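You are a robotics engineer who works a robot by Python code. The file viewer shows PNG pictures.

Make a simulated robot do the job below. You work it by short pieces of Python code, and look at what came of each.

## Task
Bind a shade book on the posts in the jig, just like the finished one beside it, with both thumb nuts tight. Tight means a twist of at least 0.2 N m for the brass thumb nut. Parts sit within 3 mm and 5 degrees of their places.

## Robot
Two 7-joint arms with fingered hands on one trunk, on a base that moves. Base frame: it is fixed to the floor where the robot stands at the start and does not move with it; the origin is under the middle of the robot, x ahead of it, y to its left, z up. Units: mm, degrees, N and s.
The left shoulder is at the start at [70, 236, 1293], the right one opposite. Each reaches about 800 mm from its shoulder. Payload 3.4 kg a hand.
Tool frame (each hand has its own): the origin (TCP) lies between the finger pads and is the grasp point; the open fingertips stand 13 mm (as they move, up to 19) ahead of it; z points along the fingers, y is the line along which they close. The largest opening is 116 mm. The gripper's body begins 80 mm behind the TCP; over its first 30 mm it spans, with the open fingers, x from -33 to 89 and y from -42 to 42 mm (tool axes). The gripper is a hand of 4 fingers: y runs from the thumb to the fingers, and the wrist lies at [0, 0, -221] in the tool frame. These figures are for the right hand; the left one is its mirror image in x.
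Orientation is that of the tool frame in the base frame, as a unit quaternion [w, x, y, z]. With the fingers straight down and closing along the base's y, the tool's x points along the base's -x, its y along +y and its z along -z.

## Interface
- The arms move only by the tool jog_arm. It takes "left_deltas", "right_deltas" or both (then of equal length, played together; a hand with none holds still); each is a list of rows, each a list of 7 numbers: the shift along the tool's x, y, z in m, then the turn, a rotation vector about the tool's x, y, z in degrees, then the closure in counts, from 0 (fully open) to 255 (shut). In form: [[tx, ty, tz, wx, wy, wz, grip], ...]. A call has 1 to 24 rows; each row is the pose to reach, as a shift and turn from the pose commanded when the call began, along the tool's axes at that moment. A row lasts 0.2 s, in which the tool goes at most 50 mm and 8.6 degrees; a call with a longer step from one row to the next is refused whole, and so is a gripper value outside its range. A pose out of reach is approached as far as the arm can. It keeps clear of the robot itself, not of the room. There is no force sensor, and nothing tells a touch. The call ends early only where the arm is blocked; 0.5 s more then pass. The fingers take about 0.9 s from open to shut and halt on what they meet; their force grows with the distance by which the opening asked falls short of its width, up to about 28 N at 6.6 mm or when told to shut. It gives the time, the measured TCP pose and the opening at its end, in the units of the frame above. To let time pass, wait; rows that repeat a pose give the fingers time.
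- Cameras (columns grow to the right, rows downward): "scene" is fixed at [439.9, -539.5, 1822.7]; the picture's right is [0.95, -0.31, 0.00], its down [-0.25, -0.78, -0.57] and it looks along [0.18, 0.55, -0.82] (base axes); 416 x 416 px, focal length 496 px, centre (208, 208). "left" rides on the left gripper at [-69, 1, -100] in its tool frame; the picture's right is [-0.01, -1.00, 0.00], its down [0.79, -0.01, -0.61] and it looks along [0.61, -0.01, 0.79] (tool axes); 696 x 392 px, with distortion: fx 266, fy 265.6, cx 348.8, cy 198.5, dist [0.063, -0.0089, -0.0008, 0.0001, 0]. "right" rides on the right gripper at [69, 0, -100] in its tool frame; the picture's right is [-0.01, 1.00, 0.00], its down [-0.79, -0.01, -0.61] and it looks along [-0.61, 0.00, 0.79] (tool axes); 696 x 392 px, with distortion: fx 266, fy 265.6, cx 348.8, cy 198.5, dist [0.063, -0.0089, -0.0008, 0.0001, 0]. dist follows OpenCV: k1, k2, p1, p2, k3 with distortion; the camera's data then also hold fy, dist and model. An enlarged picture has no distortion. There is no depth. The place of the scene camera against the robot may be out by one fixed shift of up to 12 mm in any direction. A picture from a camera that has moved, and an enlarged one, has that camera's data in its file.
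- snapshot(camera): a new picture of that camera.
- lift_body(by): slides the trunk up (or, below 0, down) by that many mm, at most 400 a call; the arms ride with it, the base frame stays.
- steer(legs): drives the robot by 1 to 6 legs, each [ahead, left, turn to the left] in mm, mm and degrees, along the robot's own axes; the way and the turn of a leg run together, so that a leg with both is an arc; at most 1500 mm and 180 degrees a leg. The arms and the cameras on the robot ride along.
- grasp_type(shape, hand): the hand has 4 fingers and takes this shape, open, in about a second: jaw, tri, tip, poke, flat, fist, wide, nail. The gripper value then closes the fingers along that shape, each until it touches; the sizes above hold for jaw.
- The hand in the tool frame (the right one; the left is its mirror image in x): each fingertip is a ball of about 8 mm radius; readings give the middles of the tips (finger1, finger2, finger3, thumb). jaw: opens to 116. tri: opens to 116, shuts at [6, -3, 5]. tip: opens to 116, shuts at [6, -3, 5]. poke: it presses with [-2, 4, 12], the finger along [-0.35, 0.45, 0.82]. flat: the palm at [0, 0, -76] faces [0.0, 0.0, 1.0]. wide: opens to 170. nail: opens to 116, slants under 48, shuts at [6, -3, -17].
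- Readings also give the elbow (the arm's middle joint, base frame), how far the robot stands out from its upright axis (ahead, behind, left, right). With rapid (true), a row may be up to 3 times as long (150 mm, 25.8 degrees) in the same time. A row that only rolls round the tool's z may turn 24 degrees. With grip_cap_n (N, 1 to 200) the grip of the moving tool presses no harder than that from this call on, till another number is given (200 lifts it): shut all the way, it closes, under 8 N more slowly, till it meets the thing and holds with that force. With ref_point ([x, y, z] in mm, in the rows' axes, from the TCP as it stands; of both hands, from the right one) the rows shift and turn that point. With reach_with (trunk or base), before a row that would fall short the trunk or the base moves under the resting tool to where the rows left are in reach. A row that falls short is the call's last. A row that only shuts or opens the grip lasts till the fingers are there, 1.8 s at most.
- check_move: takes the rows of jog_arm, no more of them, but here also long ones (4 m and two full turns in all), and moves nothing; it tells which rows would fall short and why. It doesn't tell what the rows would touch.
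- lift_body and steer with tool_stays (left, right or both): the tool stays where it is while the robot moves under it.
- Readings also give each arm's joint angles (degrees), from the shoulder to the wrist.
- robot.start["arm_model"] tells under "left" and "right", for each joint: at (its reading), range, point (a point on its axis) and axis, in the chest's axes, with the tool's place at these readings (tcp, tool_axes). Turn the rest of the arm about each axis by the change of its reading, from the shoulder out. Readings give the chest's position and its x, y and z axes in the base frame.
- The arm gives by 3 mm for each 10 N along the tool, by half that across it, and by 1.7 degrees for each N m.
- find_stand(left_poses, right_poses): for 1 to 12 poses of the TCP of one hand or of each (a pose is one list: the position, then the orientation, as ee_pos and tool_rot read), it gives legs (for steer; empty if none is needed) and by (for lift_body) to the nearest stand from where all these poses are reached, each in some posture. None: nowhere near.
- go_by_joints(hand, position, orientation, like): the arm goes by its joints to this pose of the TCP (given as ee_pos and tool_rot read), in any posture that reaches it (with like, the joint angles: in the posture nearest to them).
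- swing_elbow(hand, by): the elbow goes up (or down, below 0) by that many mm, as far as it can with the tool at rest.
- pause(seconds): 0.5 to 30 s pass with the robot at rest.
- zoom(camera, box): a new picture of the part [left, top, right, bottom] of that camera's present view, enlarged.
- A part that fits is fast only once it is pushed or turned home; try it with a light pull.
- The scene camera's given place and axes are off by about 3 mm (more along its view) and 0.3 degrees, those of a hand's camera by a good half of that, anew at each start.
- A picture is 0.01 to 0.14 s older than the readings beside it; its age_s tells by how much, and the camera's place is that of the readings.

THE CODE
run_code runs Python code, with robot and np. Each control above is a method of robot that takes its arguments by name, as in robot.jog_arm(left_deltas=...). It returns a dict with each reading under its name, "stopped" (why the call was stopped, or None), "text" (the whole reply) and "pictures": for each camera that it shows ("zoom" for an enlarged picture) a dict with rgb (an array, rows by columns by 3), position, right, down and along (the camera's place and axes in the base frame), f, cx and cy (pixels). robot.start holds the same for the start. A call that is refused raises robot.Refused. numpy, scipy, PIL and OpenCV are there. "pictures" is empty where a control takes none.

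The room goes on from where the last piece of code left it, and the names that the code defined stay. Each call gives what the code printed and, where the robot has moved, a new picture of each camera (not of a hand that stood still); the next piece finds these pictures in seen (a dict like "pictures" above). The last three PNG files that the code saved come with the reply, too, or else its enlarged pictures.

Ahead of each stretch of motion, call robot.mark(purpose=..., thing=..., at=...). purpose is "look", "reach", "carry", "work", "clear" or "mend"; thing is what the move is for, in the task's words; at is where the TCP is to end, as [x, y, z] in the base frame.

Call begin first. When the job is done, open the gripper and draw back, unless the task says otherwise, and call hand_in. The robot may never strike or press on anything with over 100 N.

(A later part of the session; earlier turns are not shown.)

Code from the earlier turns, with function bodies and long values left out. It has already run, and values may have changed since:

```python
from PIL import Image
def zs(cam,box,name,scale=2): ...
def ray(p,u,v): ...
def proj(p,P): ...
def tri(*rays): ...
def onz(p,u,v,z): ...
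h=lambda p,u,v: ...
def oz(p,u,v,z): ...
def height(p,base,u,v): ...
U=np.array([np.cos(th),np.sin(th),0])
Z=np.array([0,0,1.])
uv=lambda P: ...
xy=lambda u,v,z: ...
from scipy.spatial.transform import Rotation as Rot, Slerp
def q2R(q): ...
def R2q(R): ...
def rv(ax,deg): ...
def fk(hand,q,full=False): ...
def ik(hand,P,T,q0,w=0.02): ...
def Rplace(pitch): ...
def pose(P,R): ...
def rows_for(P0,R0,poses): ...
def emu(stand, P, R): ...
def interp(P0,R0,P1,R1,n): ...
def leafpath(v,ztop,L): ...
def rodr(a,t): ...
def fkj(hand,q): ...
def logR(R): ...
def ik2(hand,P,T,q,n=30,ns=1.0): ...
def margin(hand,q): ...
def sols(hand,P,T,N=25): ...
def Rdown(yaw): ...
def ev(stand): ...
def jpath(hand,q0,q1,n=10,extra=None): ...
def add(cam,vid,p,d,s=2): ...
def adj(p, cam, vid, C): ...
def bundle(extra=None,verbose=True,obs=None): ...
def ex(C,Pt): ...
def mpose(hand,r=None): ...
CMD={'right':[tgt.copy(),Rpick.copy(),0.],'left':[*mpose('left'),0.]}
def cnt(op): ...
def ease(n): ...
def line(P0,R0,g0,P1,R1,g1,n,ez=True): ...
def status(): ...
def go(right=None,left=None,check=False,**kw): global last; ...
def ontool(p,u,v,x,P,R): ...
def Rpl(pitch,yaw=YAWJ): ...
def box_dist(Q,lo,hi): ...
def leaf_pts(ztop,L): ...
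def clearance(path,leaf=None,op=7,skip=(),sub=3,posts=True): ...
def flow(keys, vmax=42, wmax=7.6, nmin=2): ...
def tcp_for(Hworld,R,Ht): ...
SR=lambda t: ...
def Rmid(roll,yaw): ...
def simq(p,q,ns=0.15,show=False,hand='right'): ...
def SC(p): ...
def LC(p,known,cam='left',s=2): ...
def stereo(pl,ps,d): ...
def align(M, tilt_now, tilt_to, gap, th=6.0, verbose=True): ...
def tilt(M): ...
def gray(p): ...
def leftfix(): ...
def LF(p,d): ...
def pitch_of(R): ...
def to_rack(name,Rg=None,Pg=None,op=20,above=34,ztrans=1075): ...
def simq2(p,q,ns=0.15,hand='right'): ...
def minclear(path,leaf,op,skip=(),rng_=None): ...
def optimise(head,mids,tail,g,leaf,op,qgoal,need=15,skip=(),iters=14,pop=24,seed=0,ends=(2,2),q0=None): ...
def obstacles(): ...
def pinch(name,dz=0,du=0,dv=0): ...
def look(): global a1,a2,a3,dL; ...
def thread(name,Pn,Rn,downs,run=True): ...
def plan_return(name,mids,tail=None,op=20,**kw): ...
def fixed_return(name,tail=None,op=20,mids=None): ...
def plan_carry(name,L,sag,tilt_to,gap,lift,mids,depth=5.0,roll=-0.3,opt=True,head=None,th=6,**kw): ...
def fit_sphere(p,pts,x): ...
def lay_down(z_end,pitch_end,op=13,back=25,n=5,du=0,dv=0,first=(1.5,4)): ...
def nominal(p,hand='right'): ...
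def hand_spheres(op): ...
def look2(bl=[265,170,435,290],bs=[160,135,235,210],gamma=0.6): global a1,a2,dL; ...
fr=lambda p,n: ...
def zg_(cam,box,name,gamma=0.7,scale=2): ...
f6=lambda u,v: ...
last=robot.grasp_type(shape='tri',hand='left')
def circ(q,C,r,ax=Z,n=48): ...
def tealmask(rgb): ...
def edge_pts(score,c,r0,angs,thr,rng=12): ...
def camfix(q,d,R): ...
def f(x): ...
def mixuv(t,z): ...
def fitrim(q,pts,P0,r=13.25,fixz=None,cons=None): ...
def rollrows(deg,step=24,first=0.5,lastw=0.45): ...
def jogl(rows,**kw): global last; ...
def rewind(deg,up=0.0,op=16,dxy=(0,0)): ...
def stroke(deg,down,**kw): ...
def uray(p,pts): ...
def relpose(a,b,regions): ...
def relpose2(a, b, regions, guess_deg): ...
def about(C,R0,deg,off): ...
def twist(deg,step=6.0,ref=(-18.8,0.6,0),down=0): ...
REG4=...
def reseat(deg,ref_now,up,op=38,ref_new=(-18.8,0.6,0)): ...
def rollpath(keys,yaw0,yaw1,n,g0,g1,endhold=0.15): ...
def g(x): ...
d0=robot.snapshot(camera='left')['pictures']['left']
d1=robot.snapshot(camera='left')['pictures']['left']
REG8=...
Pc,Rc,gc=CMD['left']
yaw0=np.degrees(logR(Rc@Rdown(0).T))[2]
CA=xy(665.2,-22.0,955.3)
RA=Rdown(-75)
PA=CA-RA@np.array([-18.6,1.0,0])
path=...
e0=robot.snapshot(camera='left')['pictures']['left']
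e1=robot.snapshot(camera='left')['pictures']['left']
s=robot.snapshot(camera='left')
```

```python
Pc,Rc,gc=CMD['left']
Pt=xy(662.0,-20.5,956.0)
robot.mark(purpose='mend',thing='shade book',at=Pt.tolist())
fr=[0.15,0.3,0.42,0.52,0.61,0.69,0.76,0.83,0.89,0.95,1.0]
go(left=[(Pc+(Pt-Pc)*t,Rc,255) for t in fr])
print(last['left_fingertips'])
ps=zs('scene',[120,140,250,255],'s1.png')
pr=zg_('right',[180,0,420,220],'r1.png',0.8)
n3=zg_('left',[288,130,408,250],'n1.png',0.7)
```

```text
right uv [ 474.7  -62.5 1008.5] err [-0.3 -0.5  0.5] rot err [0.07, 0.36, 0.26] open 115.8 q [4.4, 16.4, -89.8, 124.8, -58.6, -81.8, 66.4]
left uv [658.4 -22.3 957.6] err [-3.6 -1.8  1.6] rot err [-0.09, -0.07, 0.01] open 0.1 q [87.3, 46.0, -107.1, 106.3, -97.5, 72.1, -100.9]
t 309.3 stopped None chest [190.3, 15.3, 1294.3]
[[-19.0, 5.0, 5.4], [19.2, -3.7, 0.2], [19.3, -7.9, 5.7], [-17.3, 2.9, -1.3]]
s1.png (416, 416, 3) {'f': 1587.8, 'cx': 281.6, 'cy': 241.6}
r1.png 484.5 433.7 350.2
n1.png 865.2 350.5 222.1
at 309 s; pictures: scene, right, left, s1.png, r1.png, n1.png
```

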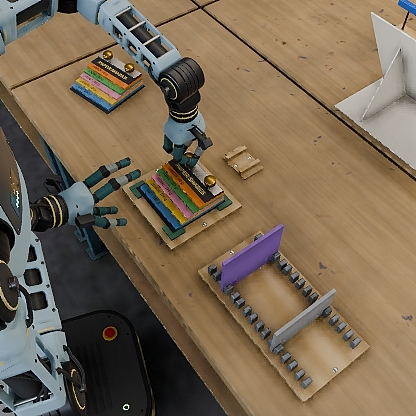

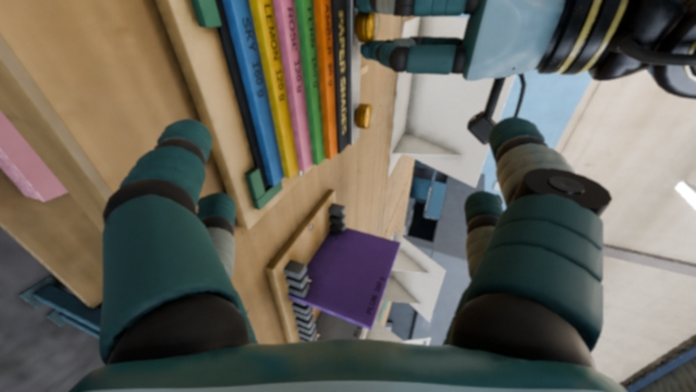

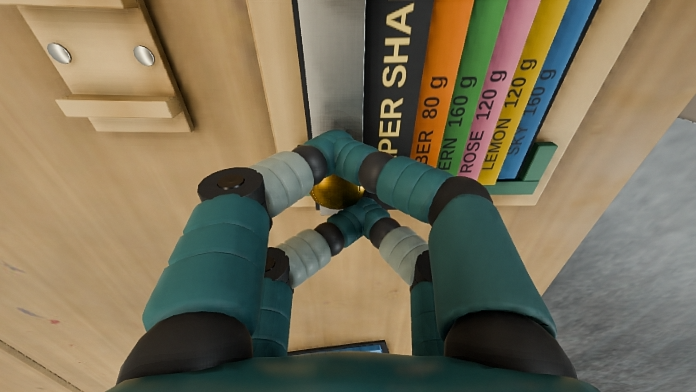

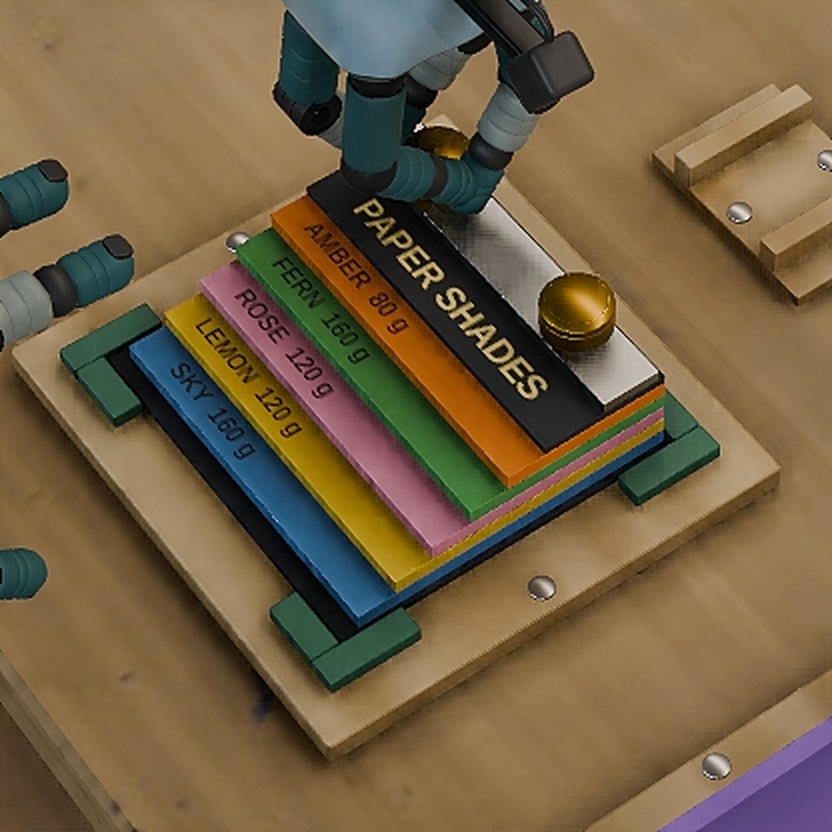

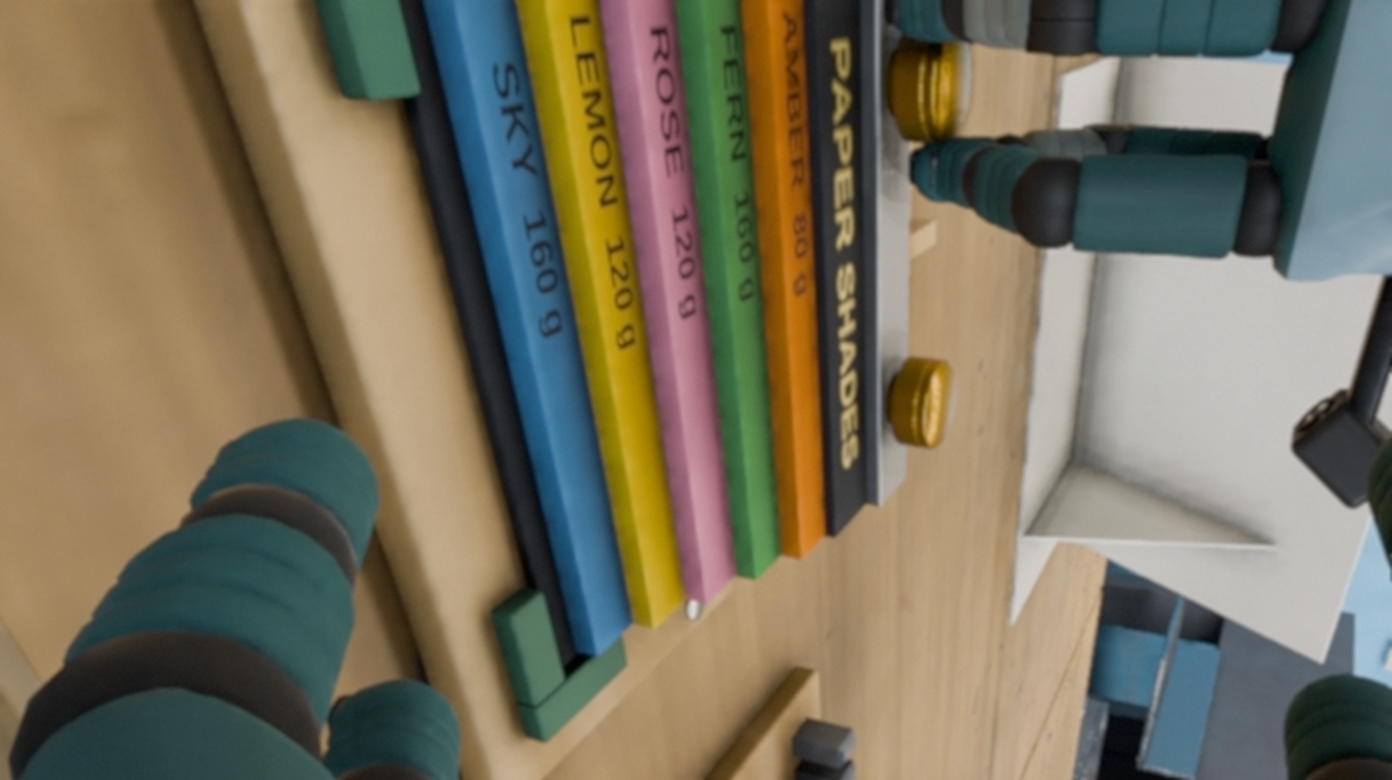

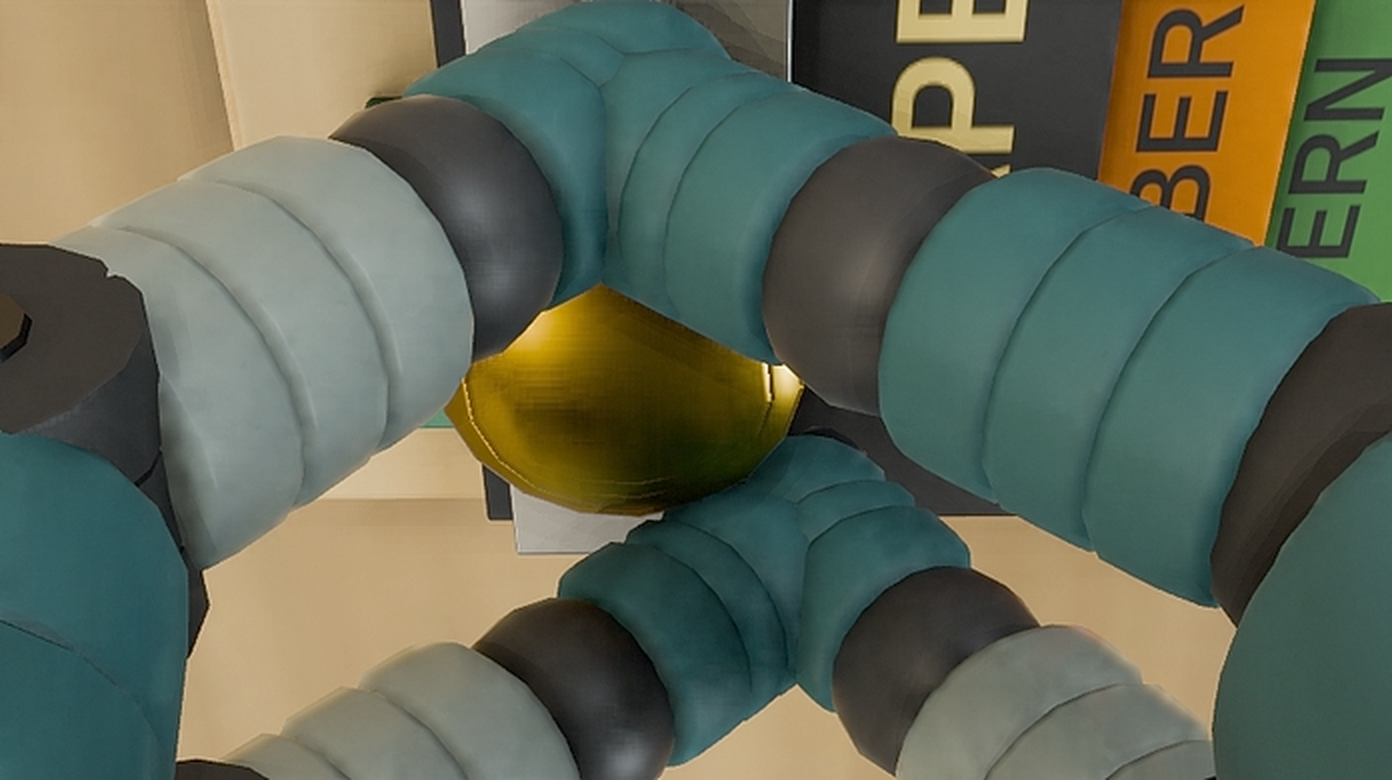

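```python
Pc,Rc,gc=CMD['left']
Pt=xy(665.0,-22.0,956.5)
robot.mark(purpose='mend',thing='first brass thumb nut',at=Pt.tolist())
go(left=[(Pc+xy(-0.8,-1,0),Rc,cnt(4)),(Pc+xy(-0.8,-1.5,0),Rc,cnt(10)),(Pc+xy(-0.5,-1.5,0),Rc,cnt(18)),(Pc+xy(0.5,-1.5,0.3),Rc,cnt(28)),(Pt,Rc,cnt(40))])
print(last['left_fingertips'])
ps=zs('scene',[120,140,250,255],'s1.png')
pr=zg_('right',[340,0,456,65],'r1.png',0.6)
n3=zg_('left',[268,130,448,231],'n1.png',0.7)
```

```text
right uv [ 474.   -61.8 1009.1] err [-1.   0.2  1.1] rot err [0.16, 0.23, 0.24] open 115.8 q [4.4, 16.4, -89.7, 124.7, -58.5, -81.7, 66.4]
left uv [659.6 -20.9 961.8] err [-5.4  1.1  5.3] rot err [-0.32, 0.05, 0.17] open 39.2 q [87.5, 45.9, -106.6, 105.7, -96.8, 72.5, -101.3]
t 311.6 stopped None chest [186.4, 16.5, 1292.6]
[[-19.8, 21.8, 2.7], [18.7, 14.0, 2.5], [19.6, -29.8, 4.0], [-18.3, -30.0, 4.6]]
s1.png (416, 416, 3) {'f': 1587.8, 'cx': 281.6, 'cy': 241.6}
r1.png 1633.4 53.4 1185.8
n1.png 1027.5 313.2 263.8
at 312 s; pictures: scene, left, s1.png, r1.png, n1.png
```

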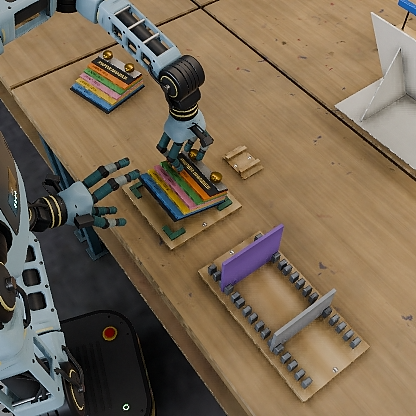

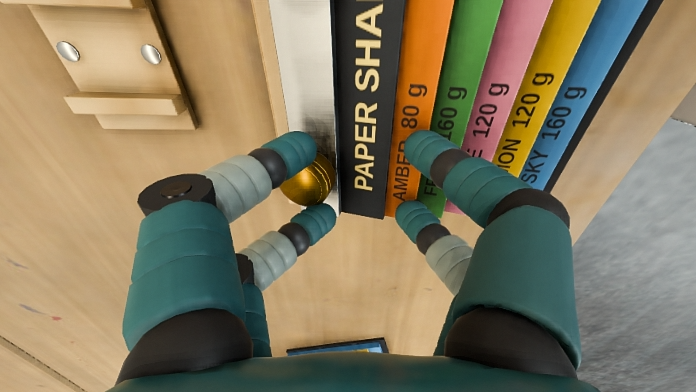

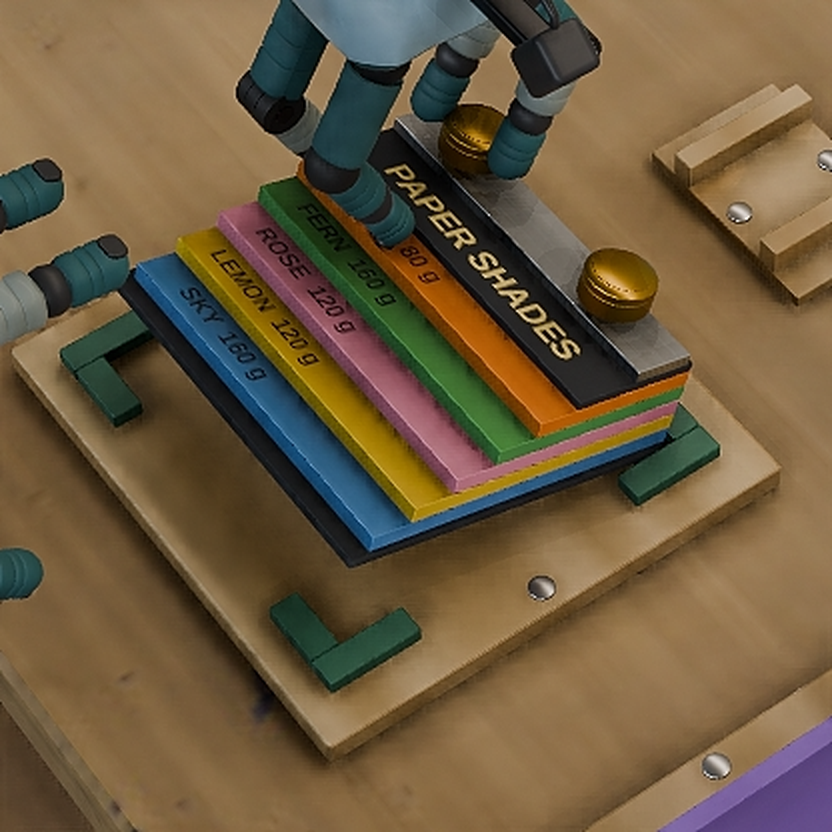

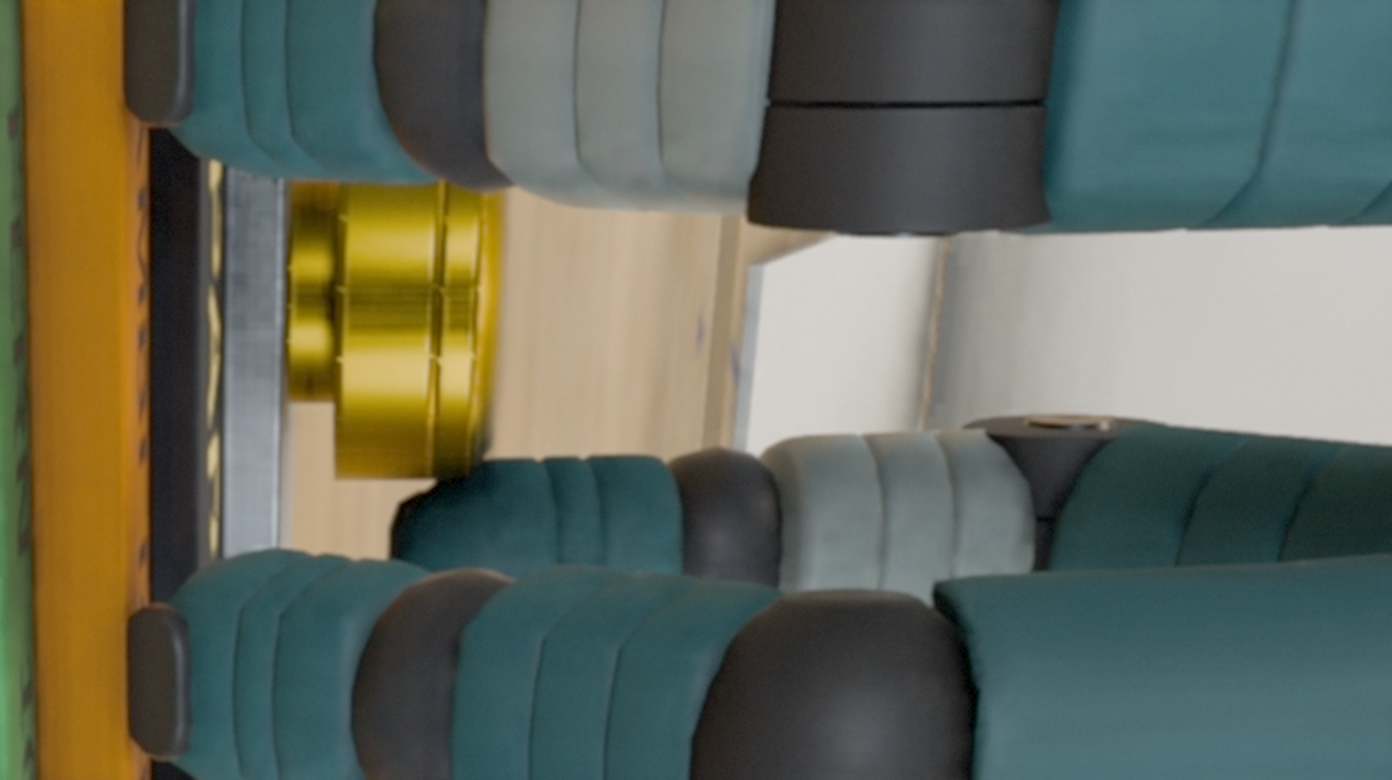

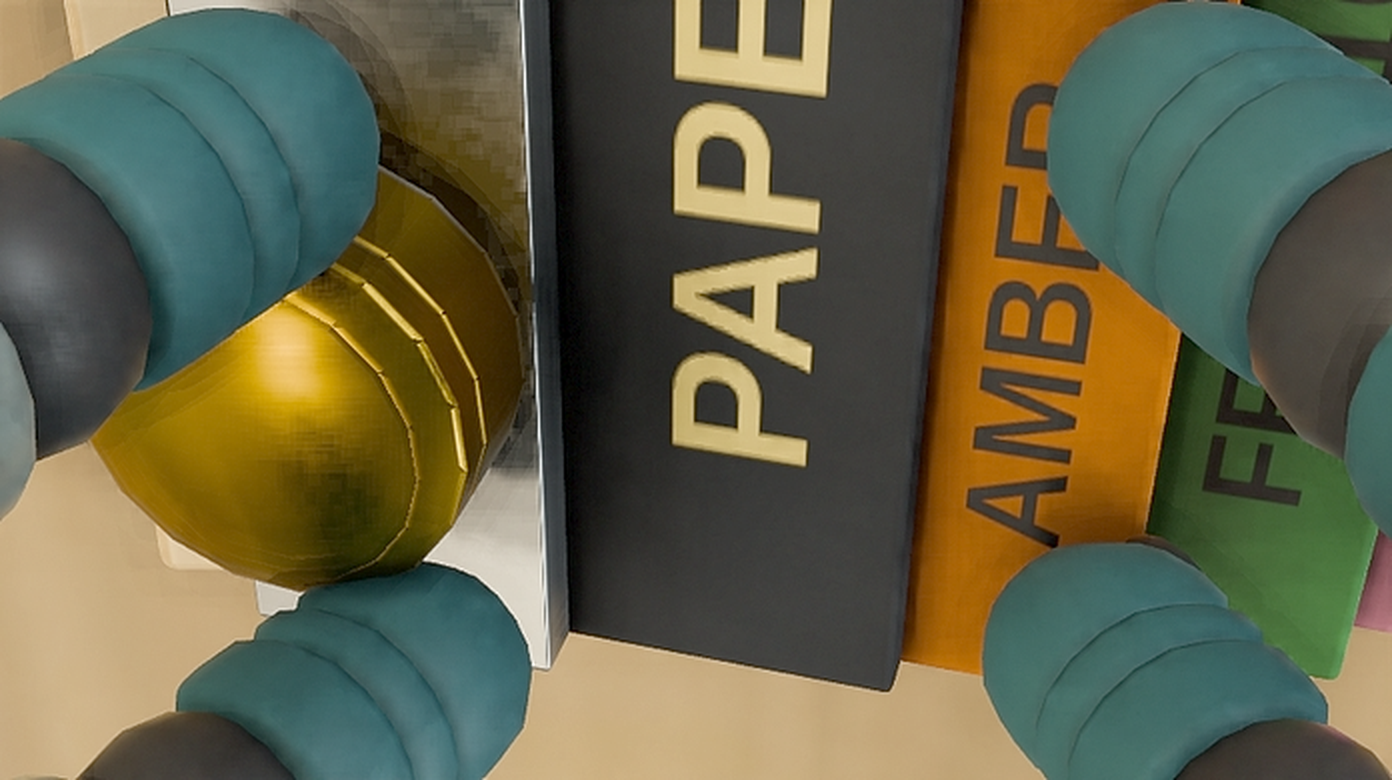

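```python
Pc,Rc,gc=CMD['left']
Pt=xy(639.0,-22.0,956.5)
robot.mark(purpose='mend',thing='shade book',at=Pt.tolist())
fr=[0.14,0.28,0.4,0.5,0.59,0.67,0.74,0.81,0.87,0.92,0.96,1.0]
go(left=[(Pc+(Pt-Pc)*t,Rc,gc) for t in fr])
print(last['left_fingertips'])
ps=zs('scene',[120,140,250,255],'s1.png')
pr=zg_('right',[180,0,420,220],'r1.png',0.8)
n3=zg_('left',[238,130,418,231],'n1.png',0.7)
```

```text
right uv [ 476.5  -60.8 1008.4] err [1.5 1.2 0.4] rot err [0.07, 0.36, 0.26] open 115.8 q [4.3, 16.4, -89.9, 124.8, -58.8, -81.8, 66.5]
left uv [639.6 -22.  958.3] err [ 0.6 -0.   1.8] rot err [-0.12, -0.23, 0.26] open 39.0 q [87.3, 46.9, -107.3, 111.1, -99.3, 72.7, -96.3]
t 314.9 stopped None chest [191.6, 16.3, 1292.9]
[[-19.0, 29.4, 5.0], [18.9, 31.2, 4.7], [18.9, -27.4, 4.7], [-18.9, -26.8, 4.8]]
s1.png (416, 416, 3) {'f': 1587.8, 'cx': 281.6, 'cy': 241.6}
r1.png 484.5 433.7 350.2
n1.png 1028.3 426.7 263.6
at 315 s; pictures: scene, left, s1.png, r1.png, n1.png
```

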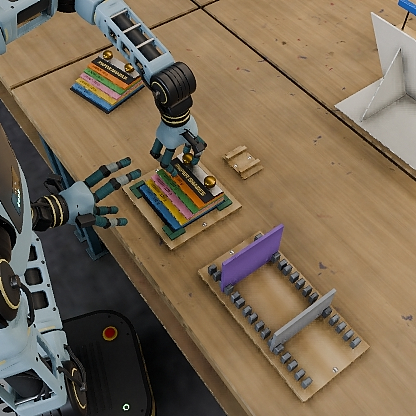

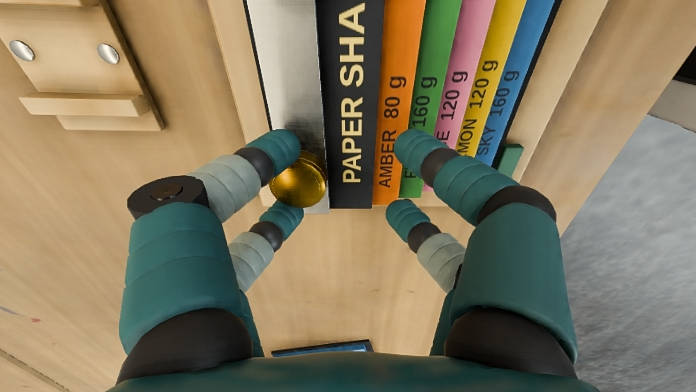

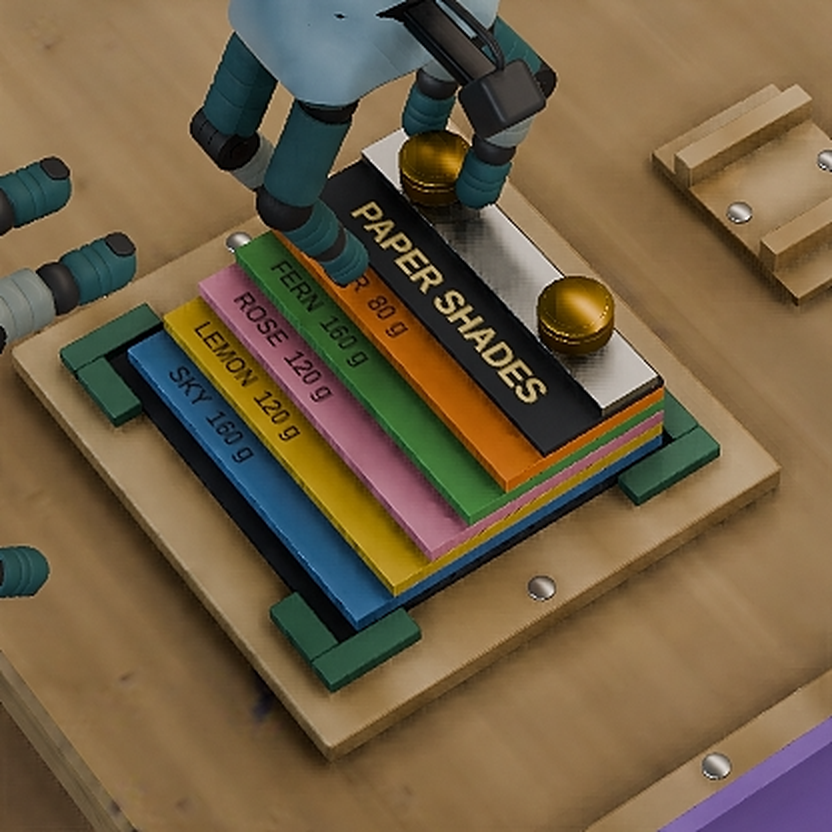

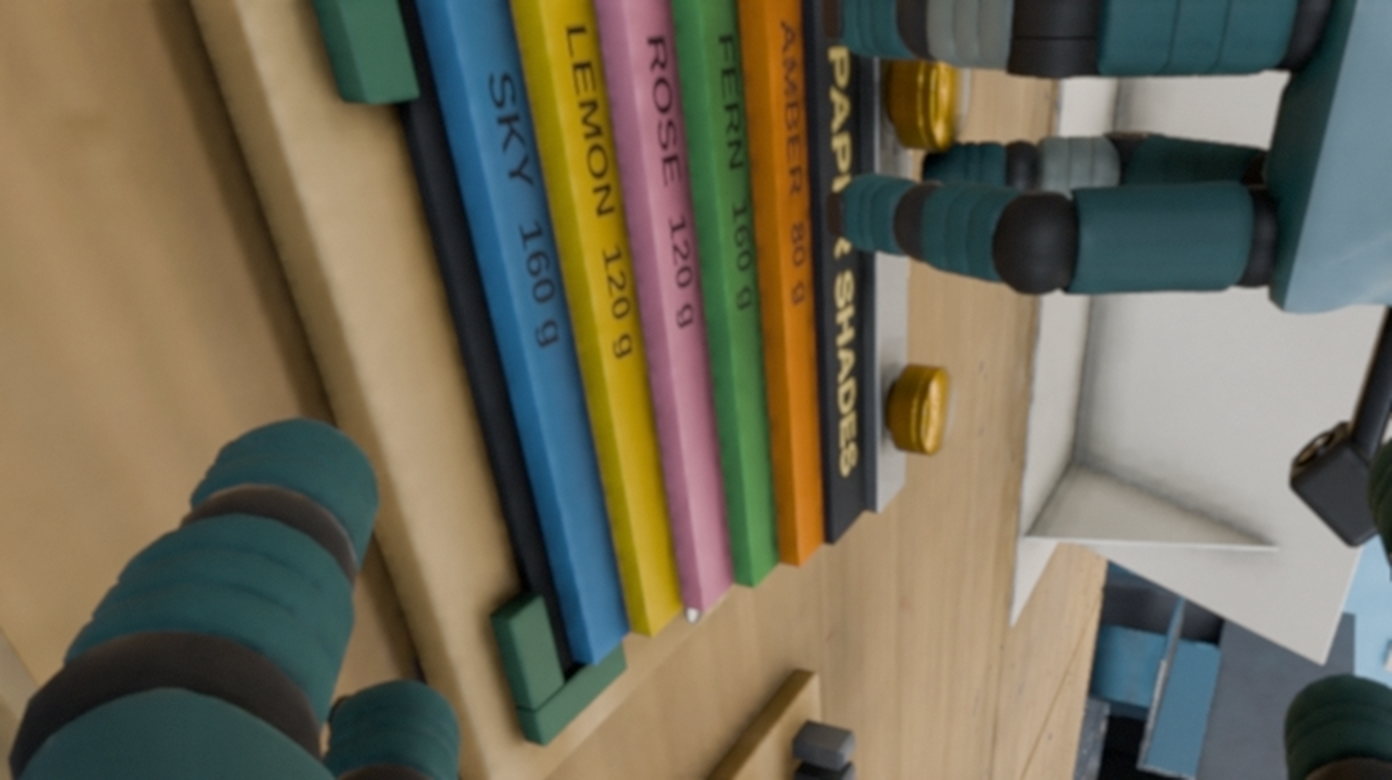

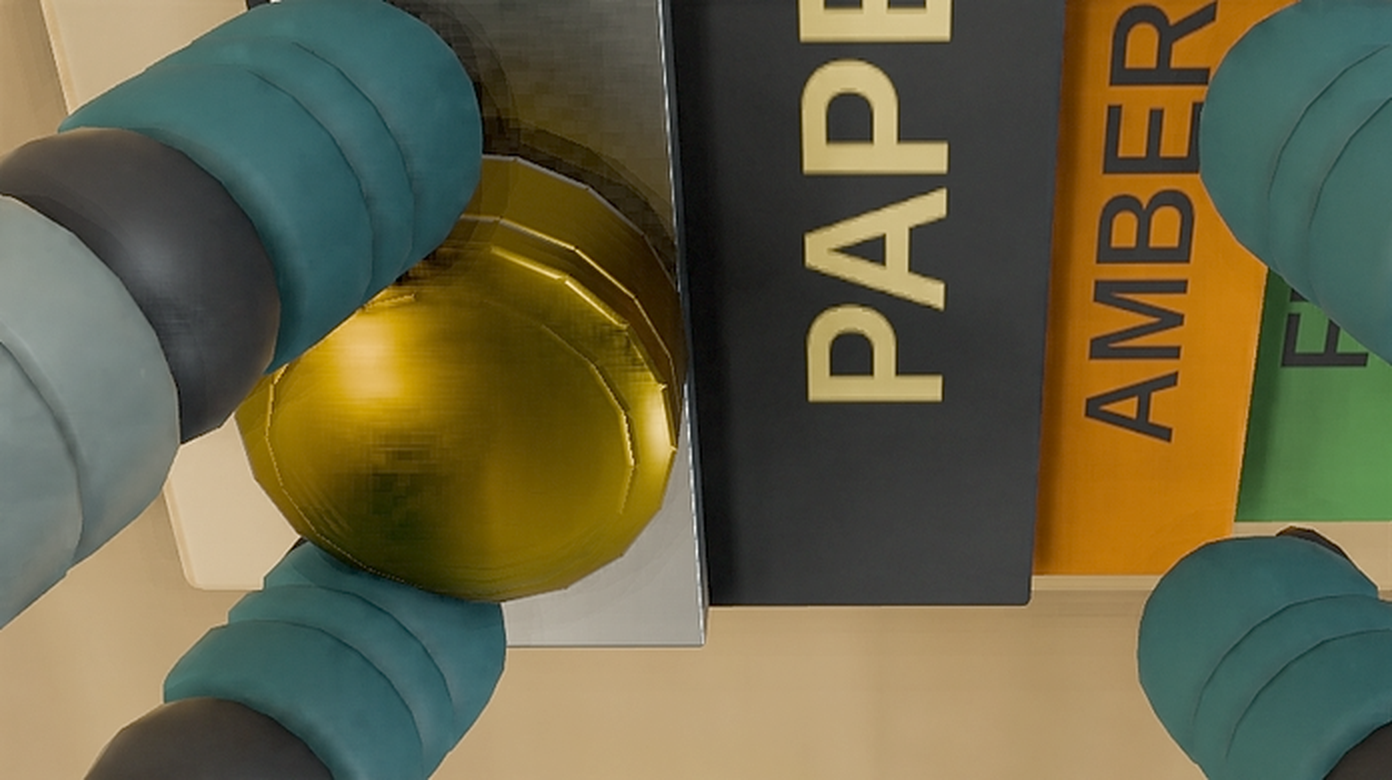

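```python
P,R=mpose('left')
Rc_t=R.T@np.column_stack([n3['right'],n3['down'],n3['along']])
def phase(pts,f,cx,cy,yaw):
    d=np.array([[(u/2-cx)/f,(v/2-cy)/f,1] for u,v in pts])@Rc_t.T
    q=d[:,:2]/d[:,2:]*100
    e=np.diff(q,axis=0);a=np.degrees(np.arctan2(e[:,1],e[:,0]));w=np.linalg.norm(e,axis=1)
    z=(w*np.exp(1j*np.radians((a-yaw)*16))).sum()
    return round(float(np.degrees(np.angle(z))/16%22.5),1),round(float(abs(z)/w.sum()),2)
Z1=(1033.1,312.9,379.6)
print('b1',phase([(514,186),(603,168),(693,177),(774,218),(833,281)],*Z1,-59))
print('b2',phase([(459,208),(542,173),(635,170),(724,197),(796,252),(840,323)],*Z1,-75))
print('b3',phase([(460,213),(543,176),(637,173),(726,200),(797,254)],*Z1,-92))
print('b4',phase([(453,222),(535,180),(629,173),(720,197),(792,247)],*Z1,-122))
print('b5',phase([(427,199),(502,147),(593,122),(689,133),(773,173),(836,237)],*Z1,-142))
print('c0',phase([(448,231),(531,195),(622,186),(711,213),(781,266),(826,335)],*Z1,-110))
print('c1',phase([(481,228),(569,197),(664,200),(752,234),(817,295)],*Z1,-130))
print('c2',phase([(503,300),(587,277),(676,281),(760,319)],*Z1,-148))
print('e0',phase([(455,205),(537,170),(631,163),(718,190),(790,240),(836,310),(853,387)],*Z1,-75))
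print('now',phase([(492,247),(567,279),(627,325),(665,386),(676,449)],1028.3,426.7,263.6,-91))
n4=zg_('left',[245,150,361,215],'n1.png',0.7)
```

```text
b1 (19.1, 0.66)
b2 (2.1, 0.62)
b3 (20.0, 0.81)
b4 (2.4, 0.85)
b5 (12.1, 0.6)
c0 (13.5, 0.69)
c1 (17.6, 0.9)
c2 (16.5, 0.91)
e0 (22.2, 0.33)
now (21.3, 0.58)
n1.png 1594.4 619.8 290.3
at 315 s; pictures: n1.png
```

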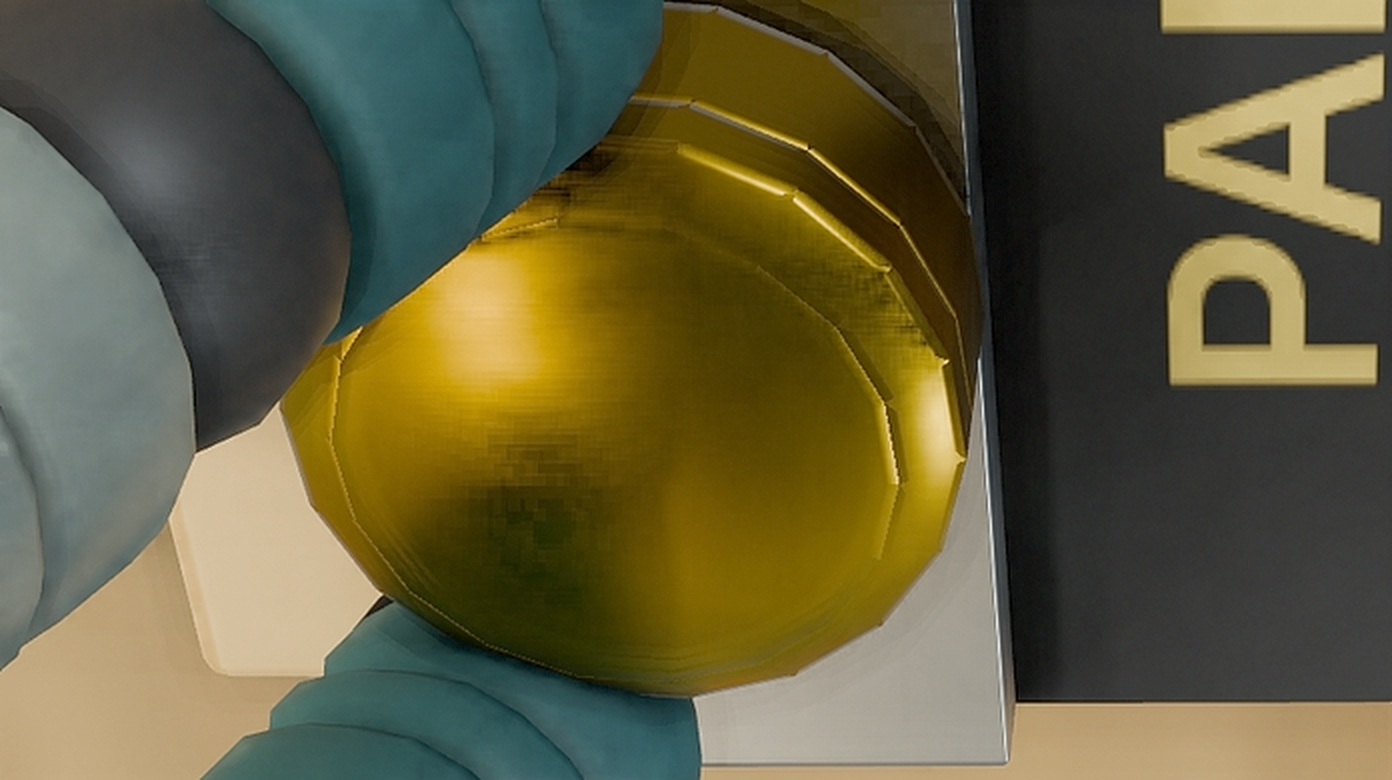

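```python
S={'b1':([(514,186),(603,168),(693,177),(774,218),(833,281)],Z1,-59),
'b2':([(459,208),(542,173),(635,170),(724,197),(796,252),(840,323)],Z1,-75),
'b3':([(460,213),(543,176),(637,173),(726,200),(797,254)],Z1,-92),
'b4':([(453,222),(535,180),(629,173),(720,197),(792,247)],Z1,-122),
'b5':([(427,199),(502,147),(593,122),(689,133),(773,173),(836,237)],Z1,-142),
'c0':([(448,231),(531,195),(622,186),(711,213),(781,266),(826,335)],Z1,-110),
'c1':([(481,228),(569,197),(664,200),(752,234),(817,295)],Z1,-130),
'c2':([(503,300),(587,277),(676,281),(760,319)],Z1,-148),
'e0':([(455,205),(537,170),(631,163),(718,190),(790,240),(836,310),(853,387)],Z1,-75),
'now':([(679,145),(796,193),(889,267),(947,361),(964,459),(942,551),(881,625),(795,675),(695,696)],(1594.4,619.8,290.3),-91)}
def edges(pts,f,cx,cy):
    d=np.array([[(u/2-cx)/f,(v/2-cy)/f,1] for u,v in pts])@Rc_t.T
    q=d[:,:2]/d[:,2:]*100;e=np.diff(q,axis=0);return np.degrees(np.unwrap(np.arctan2(e[:,1],e[:,0]))),np.linalg.norm(e,axis=1)
for k,(pts,zz,yaw) in S.items():
    a,w=edges(pts,*zz);print(k,np.round(np.diff(a),1),w.round(1),[round(float(np.degrees(np.angle(np.exp(1j*np.radians((a-yaw)*N)).sum()))/N%(360/N)),1) for N in (18,)])
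```

```text
b1 [17.7 21.5 19.5] [4.6 4.5 4.7 4.7] [15.6]
b2 [21.4 19.3 20.5 19.7] [4.6 4.7 4.7 4.8 4.7] [2.0]
b3 [22.6 19.3 20.4] [4.7 4.7 4.7 4.7] [18.7]
b4 [23.2 19.7 20.1] [4.8 4.7 4.8 4.6] [6.2]
b5 [19.1 22.3 19.1 19.4] [4.7 4.7 4.8 4.7 4.8] [16.9]
c0 [18.2 23.3 20.4 18.8] [4.7 4.6 4.7 4.7 4.6] [15.9]
c1 [21.9 20.  21.8] [4.8 4.8 4.9 4.8] [1.3]
c2 [19.  22.9] [4.6 4.6 4.9] [1.5]
e0 [19.2 22.1 17.6 20.9 18.9] [4.6 4.7 4.6 4.6 4.6 4.6] [0.5]
now [18.6 20.5 19.6 19.  21.7 19.2 20.3] [4.5 4.4 4.5 4.5 4.5 4.5 4.5 4.3] [5.6]
at 315 s; pictures: none, as the robot has not moved
```

```python
robot.mark(purpose='mend',thing='first brass thumb nut',at=(CMD['left'][0]+13*U).tolist())
f1=np.array([-19,29.4,0]);gc=CMD['left'][2]
def rw(sx,sy,a):
    s=f1-Rot.from_rotvec([0,0,np.radians(a)]).as_matrix()@f1+np.array([sx,sy,0]);return [s[0]/1000,s[1]/1000,0,0,0,a,gc]
jogl([rw(0,2,0),rw(0,4,1.5),rw(0,4.3,4.5),rw(-0.5,4.5,7),rw(-1.8,5.5,7),rw(-2.5,8,7),rw(-2.5,12,7)])
ps=zs('scene',[120,140,250,255],'s1.png')
n3=zg_('left',[238,130,418,231],'n1.png',0.7)
```

```text
right uv [ 476.   -62.  1007.7] err [ 1.  -0.  -0.3] rot err [0.07, 0.36, 0.26] open 115.8 q [4.3, 16.4, -89.8, 124.8, -58.7, -81.8, 66.4]
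left uv [651.9 -21.5 957.3] err [-1.7 -0.1  0.8] rot err [-0.16, 0.04, -0.01] open 37.9 q [87.1, 46.4, -106.9, 107.9, -98.0, 72.4, -106.5]
t 317.9 stopped None chest [191.2, 16.3, 1293.6]
[[-18.7, 28.2, 5.3], [19.5, 27.2, 3.8], [18.9, -27.4, 4.7], [-18.9, -26.8, 4.8]]
s1.png (416, 416, 3) {'f': 1587.8, 'cx': 281.6, 'cy': 241.6}
n1.png 1028.3 426.7 263.6
at 318 s; pictures: scene, left, s1.png, n1.png
```

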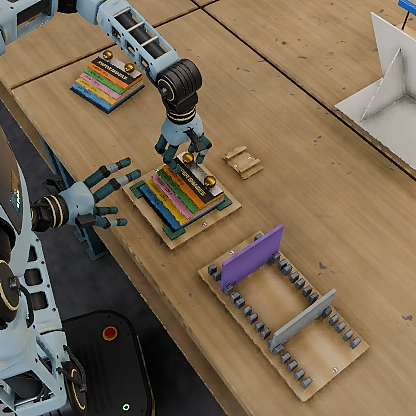

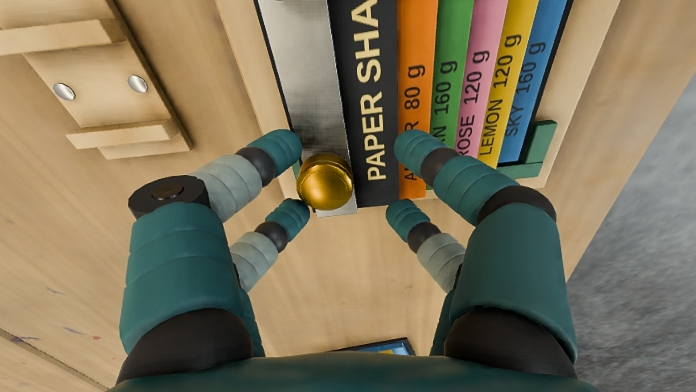

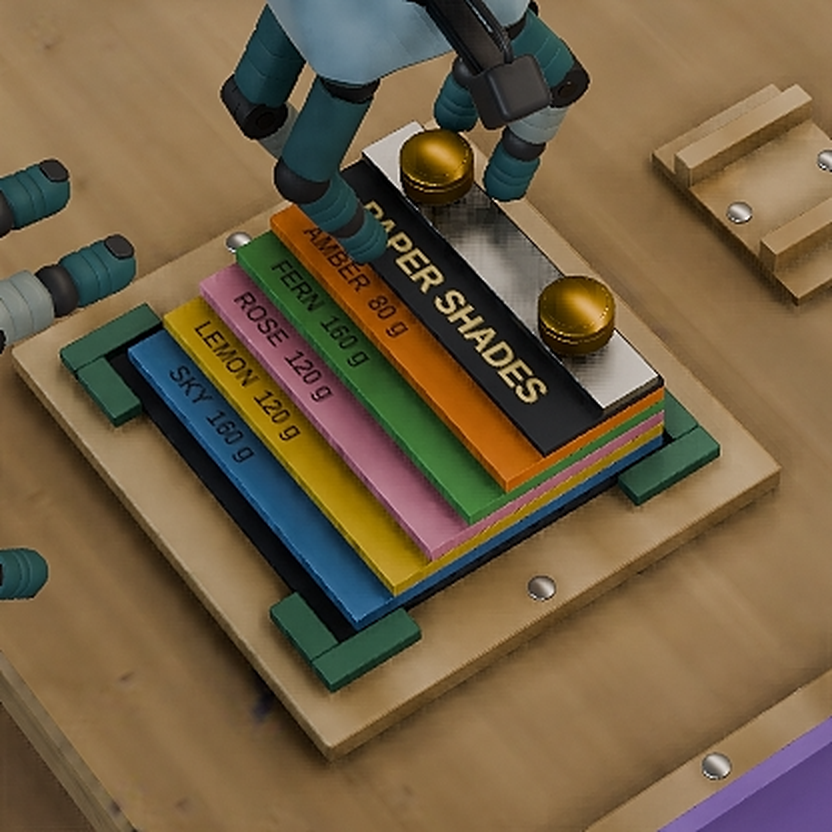

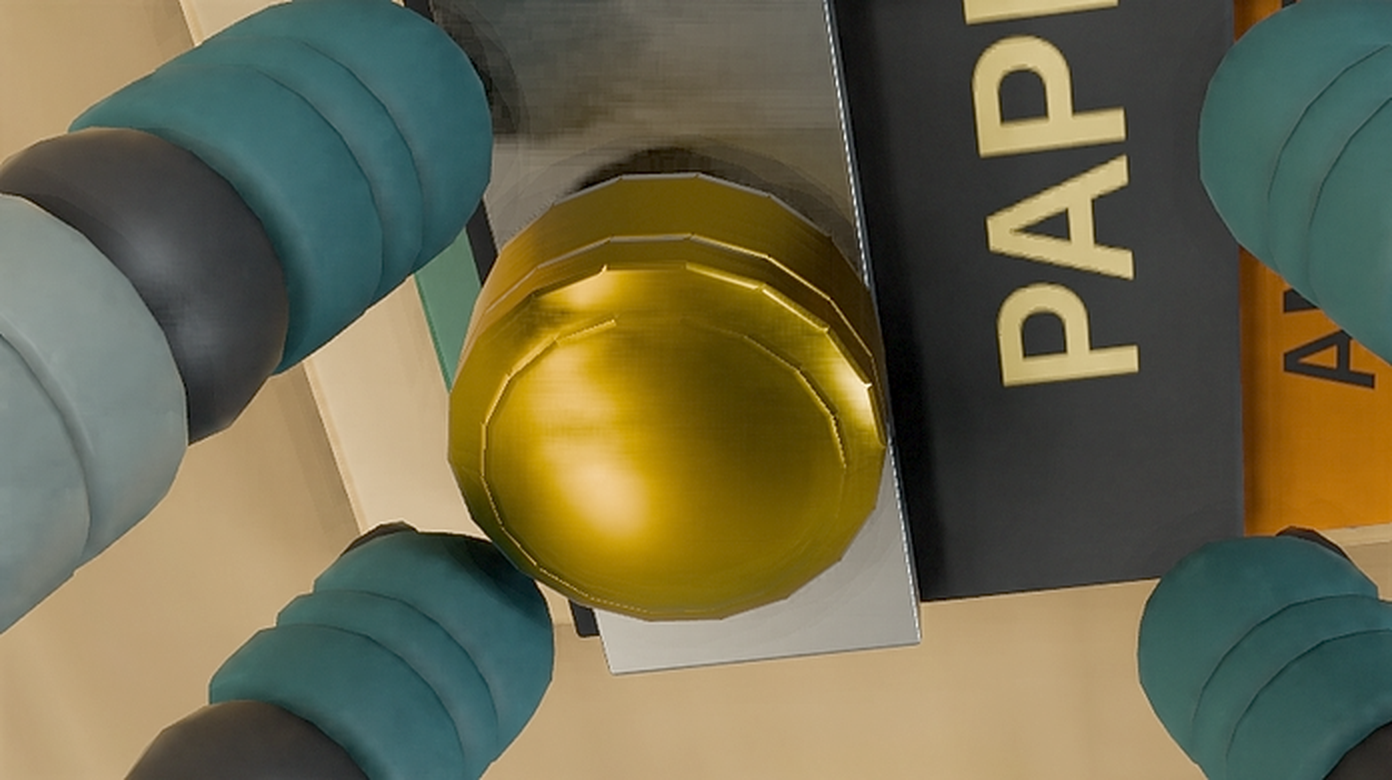

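```python
a,w=edges([(605,265),(686,262),(763,284),(828,328),(872,385),(886,448)],1028.3,426.7,263.6)
ph=lambda a,yaw:round(float(np.degrees(np.angle(np.exp(1j*np.radians((a-yaw)*18)).sum()))/18%20),1)
print('phase',ph(a,-98))
Pc,Rc,gc=CMD['left']
CA=xy(664.8,-22.1,955.3);PA=CA-Rc@np.array([-18.6,1.0,0])
mid=Pc+Rc@np.array([3,9.5,0])
path=flow([(Pc,Rc,gc),(mid,Rc,cnt(42)),(PA,Rc,cnt(42))],vmax=8)
robot.mark(purpose='reach',thing='first brass thumb nut',at=PA.tolist())
go(left=path);print(last['left_fingertips'])
n3=zg_('left',[268,100,448,201],'n1.png',0.7)
```

```text
phase 5.6
right uv [ 476.   -61.9 1007.7] err [ 1.   0.1 -0.3] rot err [0.07, 0.36, 0.26] open 115.8 q [4.4, 16.4, -89.8, 124.8, -58.7, -81.8, 66.4]
left uv [665.9  -3.1 954.7] err [-0.5  0.4 -0.6] rot err [-0.16, 0.04, 0.15] open 41.3 q [86.9, 49.1, -107.0, 106.6, -97.7, 72.0, -110.4]
t 319.3 stopped None chest [191.1, 16.4, 1293.6]
[[-19.0, 28.7, 4.8], [18.9, 28.5, 4.5], [18.8, -28.8, 4.6], [-19.2, -29.1, 5.2]]
n1.png 1033.1 312.9 379.6
at 319 s; pictures: scene, left, n1.png
```

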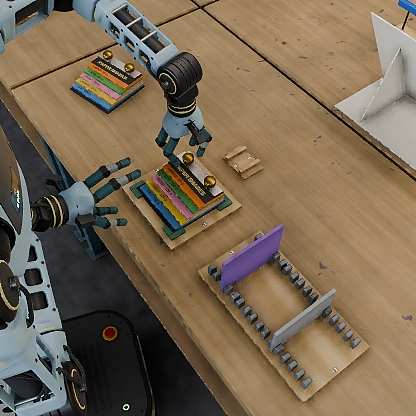

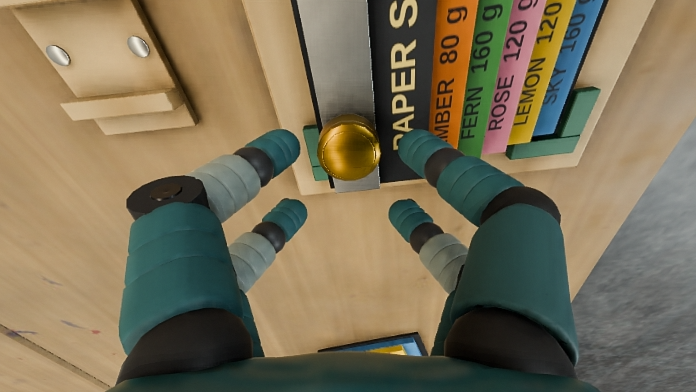

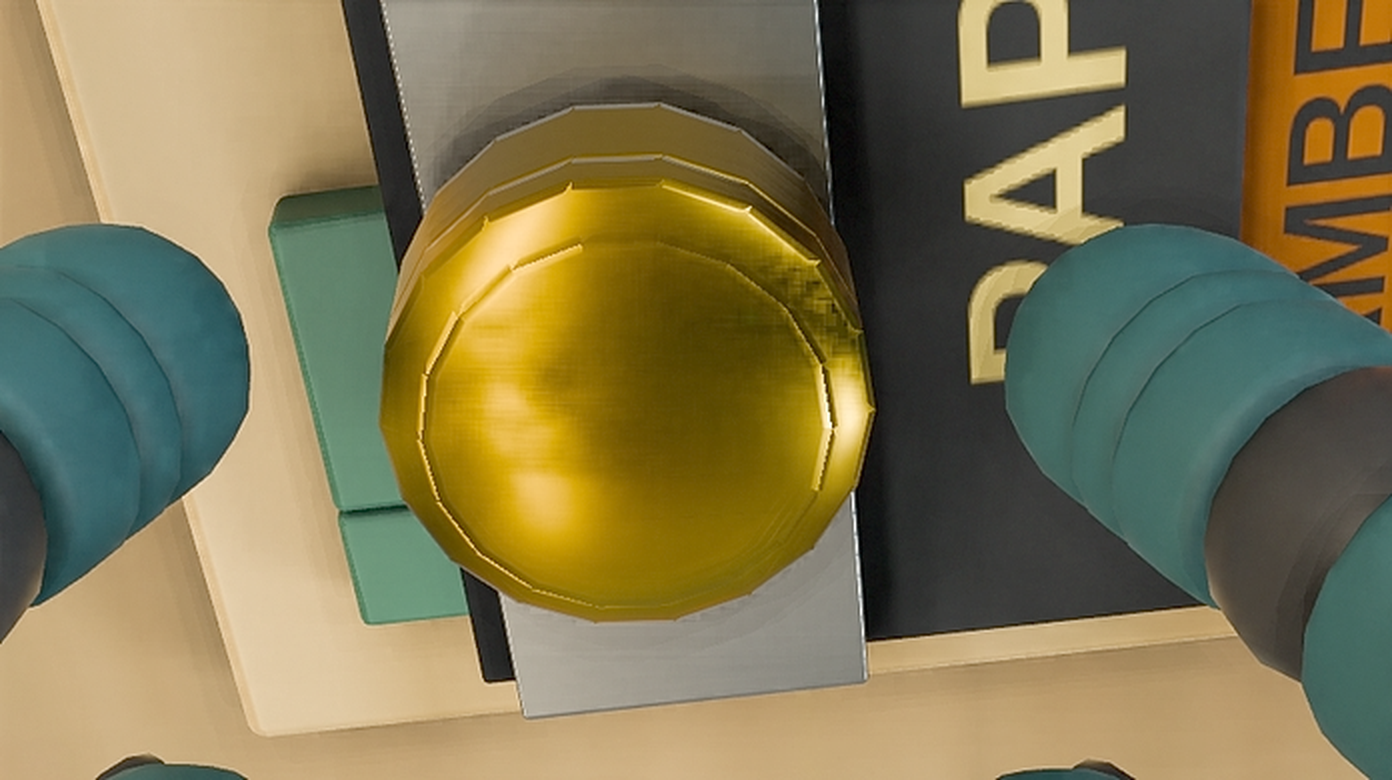

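```python
robot.mark(purpose='work',thing='first brass thumb nut',at=CMD['left'][0].tolist())
sx,sy=0.0012,-0.0012
jogl([[sx,sy,0.0002,0,0,0,cnt(34)],[sx,sy,0.0002,0,0,0,255]]+[[sx,sy,0.0002+0.00025*k,0,0,0,255] for k in range(1,7)])
g0=robot.snapshot(camera='left')['pictures']['left']
n3=zg_('left',[268,100,448,201],'n1.png',0.7)
```

```text
right uv [ 476.   -61.9 1007.7] err [ 1.   0.1 -0.3] rot err [0.07, 0.36, 0.26] open 115.8 q [4.3, 16.4, -89.8, 124.8, -58.7, -81.8, 66.4]
left uv [664.3  -3.  951.4] err [-1.1 -0.9 -2.2] rot err [-0.06, 0.1, 0.15] open 16.2 q [86.7, 49.3, -107.2, 107.0, -98.3, 71.8, -110.0]
t 321.7 stopped None chest [191.4, 16.4, 1293.6]
[[-19.4, 19.0, 3.1], [19.7, 7.2, 2.7], [18.5, -3.2, 3.2], [-19.2, -15.7, 2.7]]
n1.png 1033.1 312.9 379.6
at 322 s; pictures: scene, left, n1.png
```

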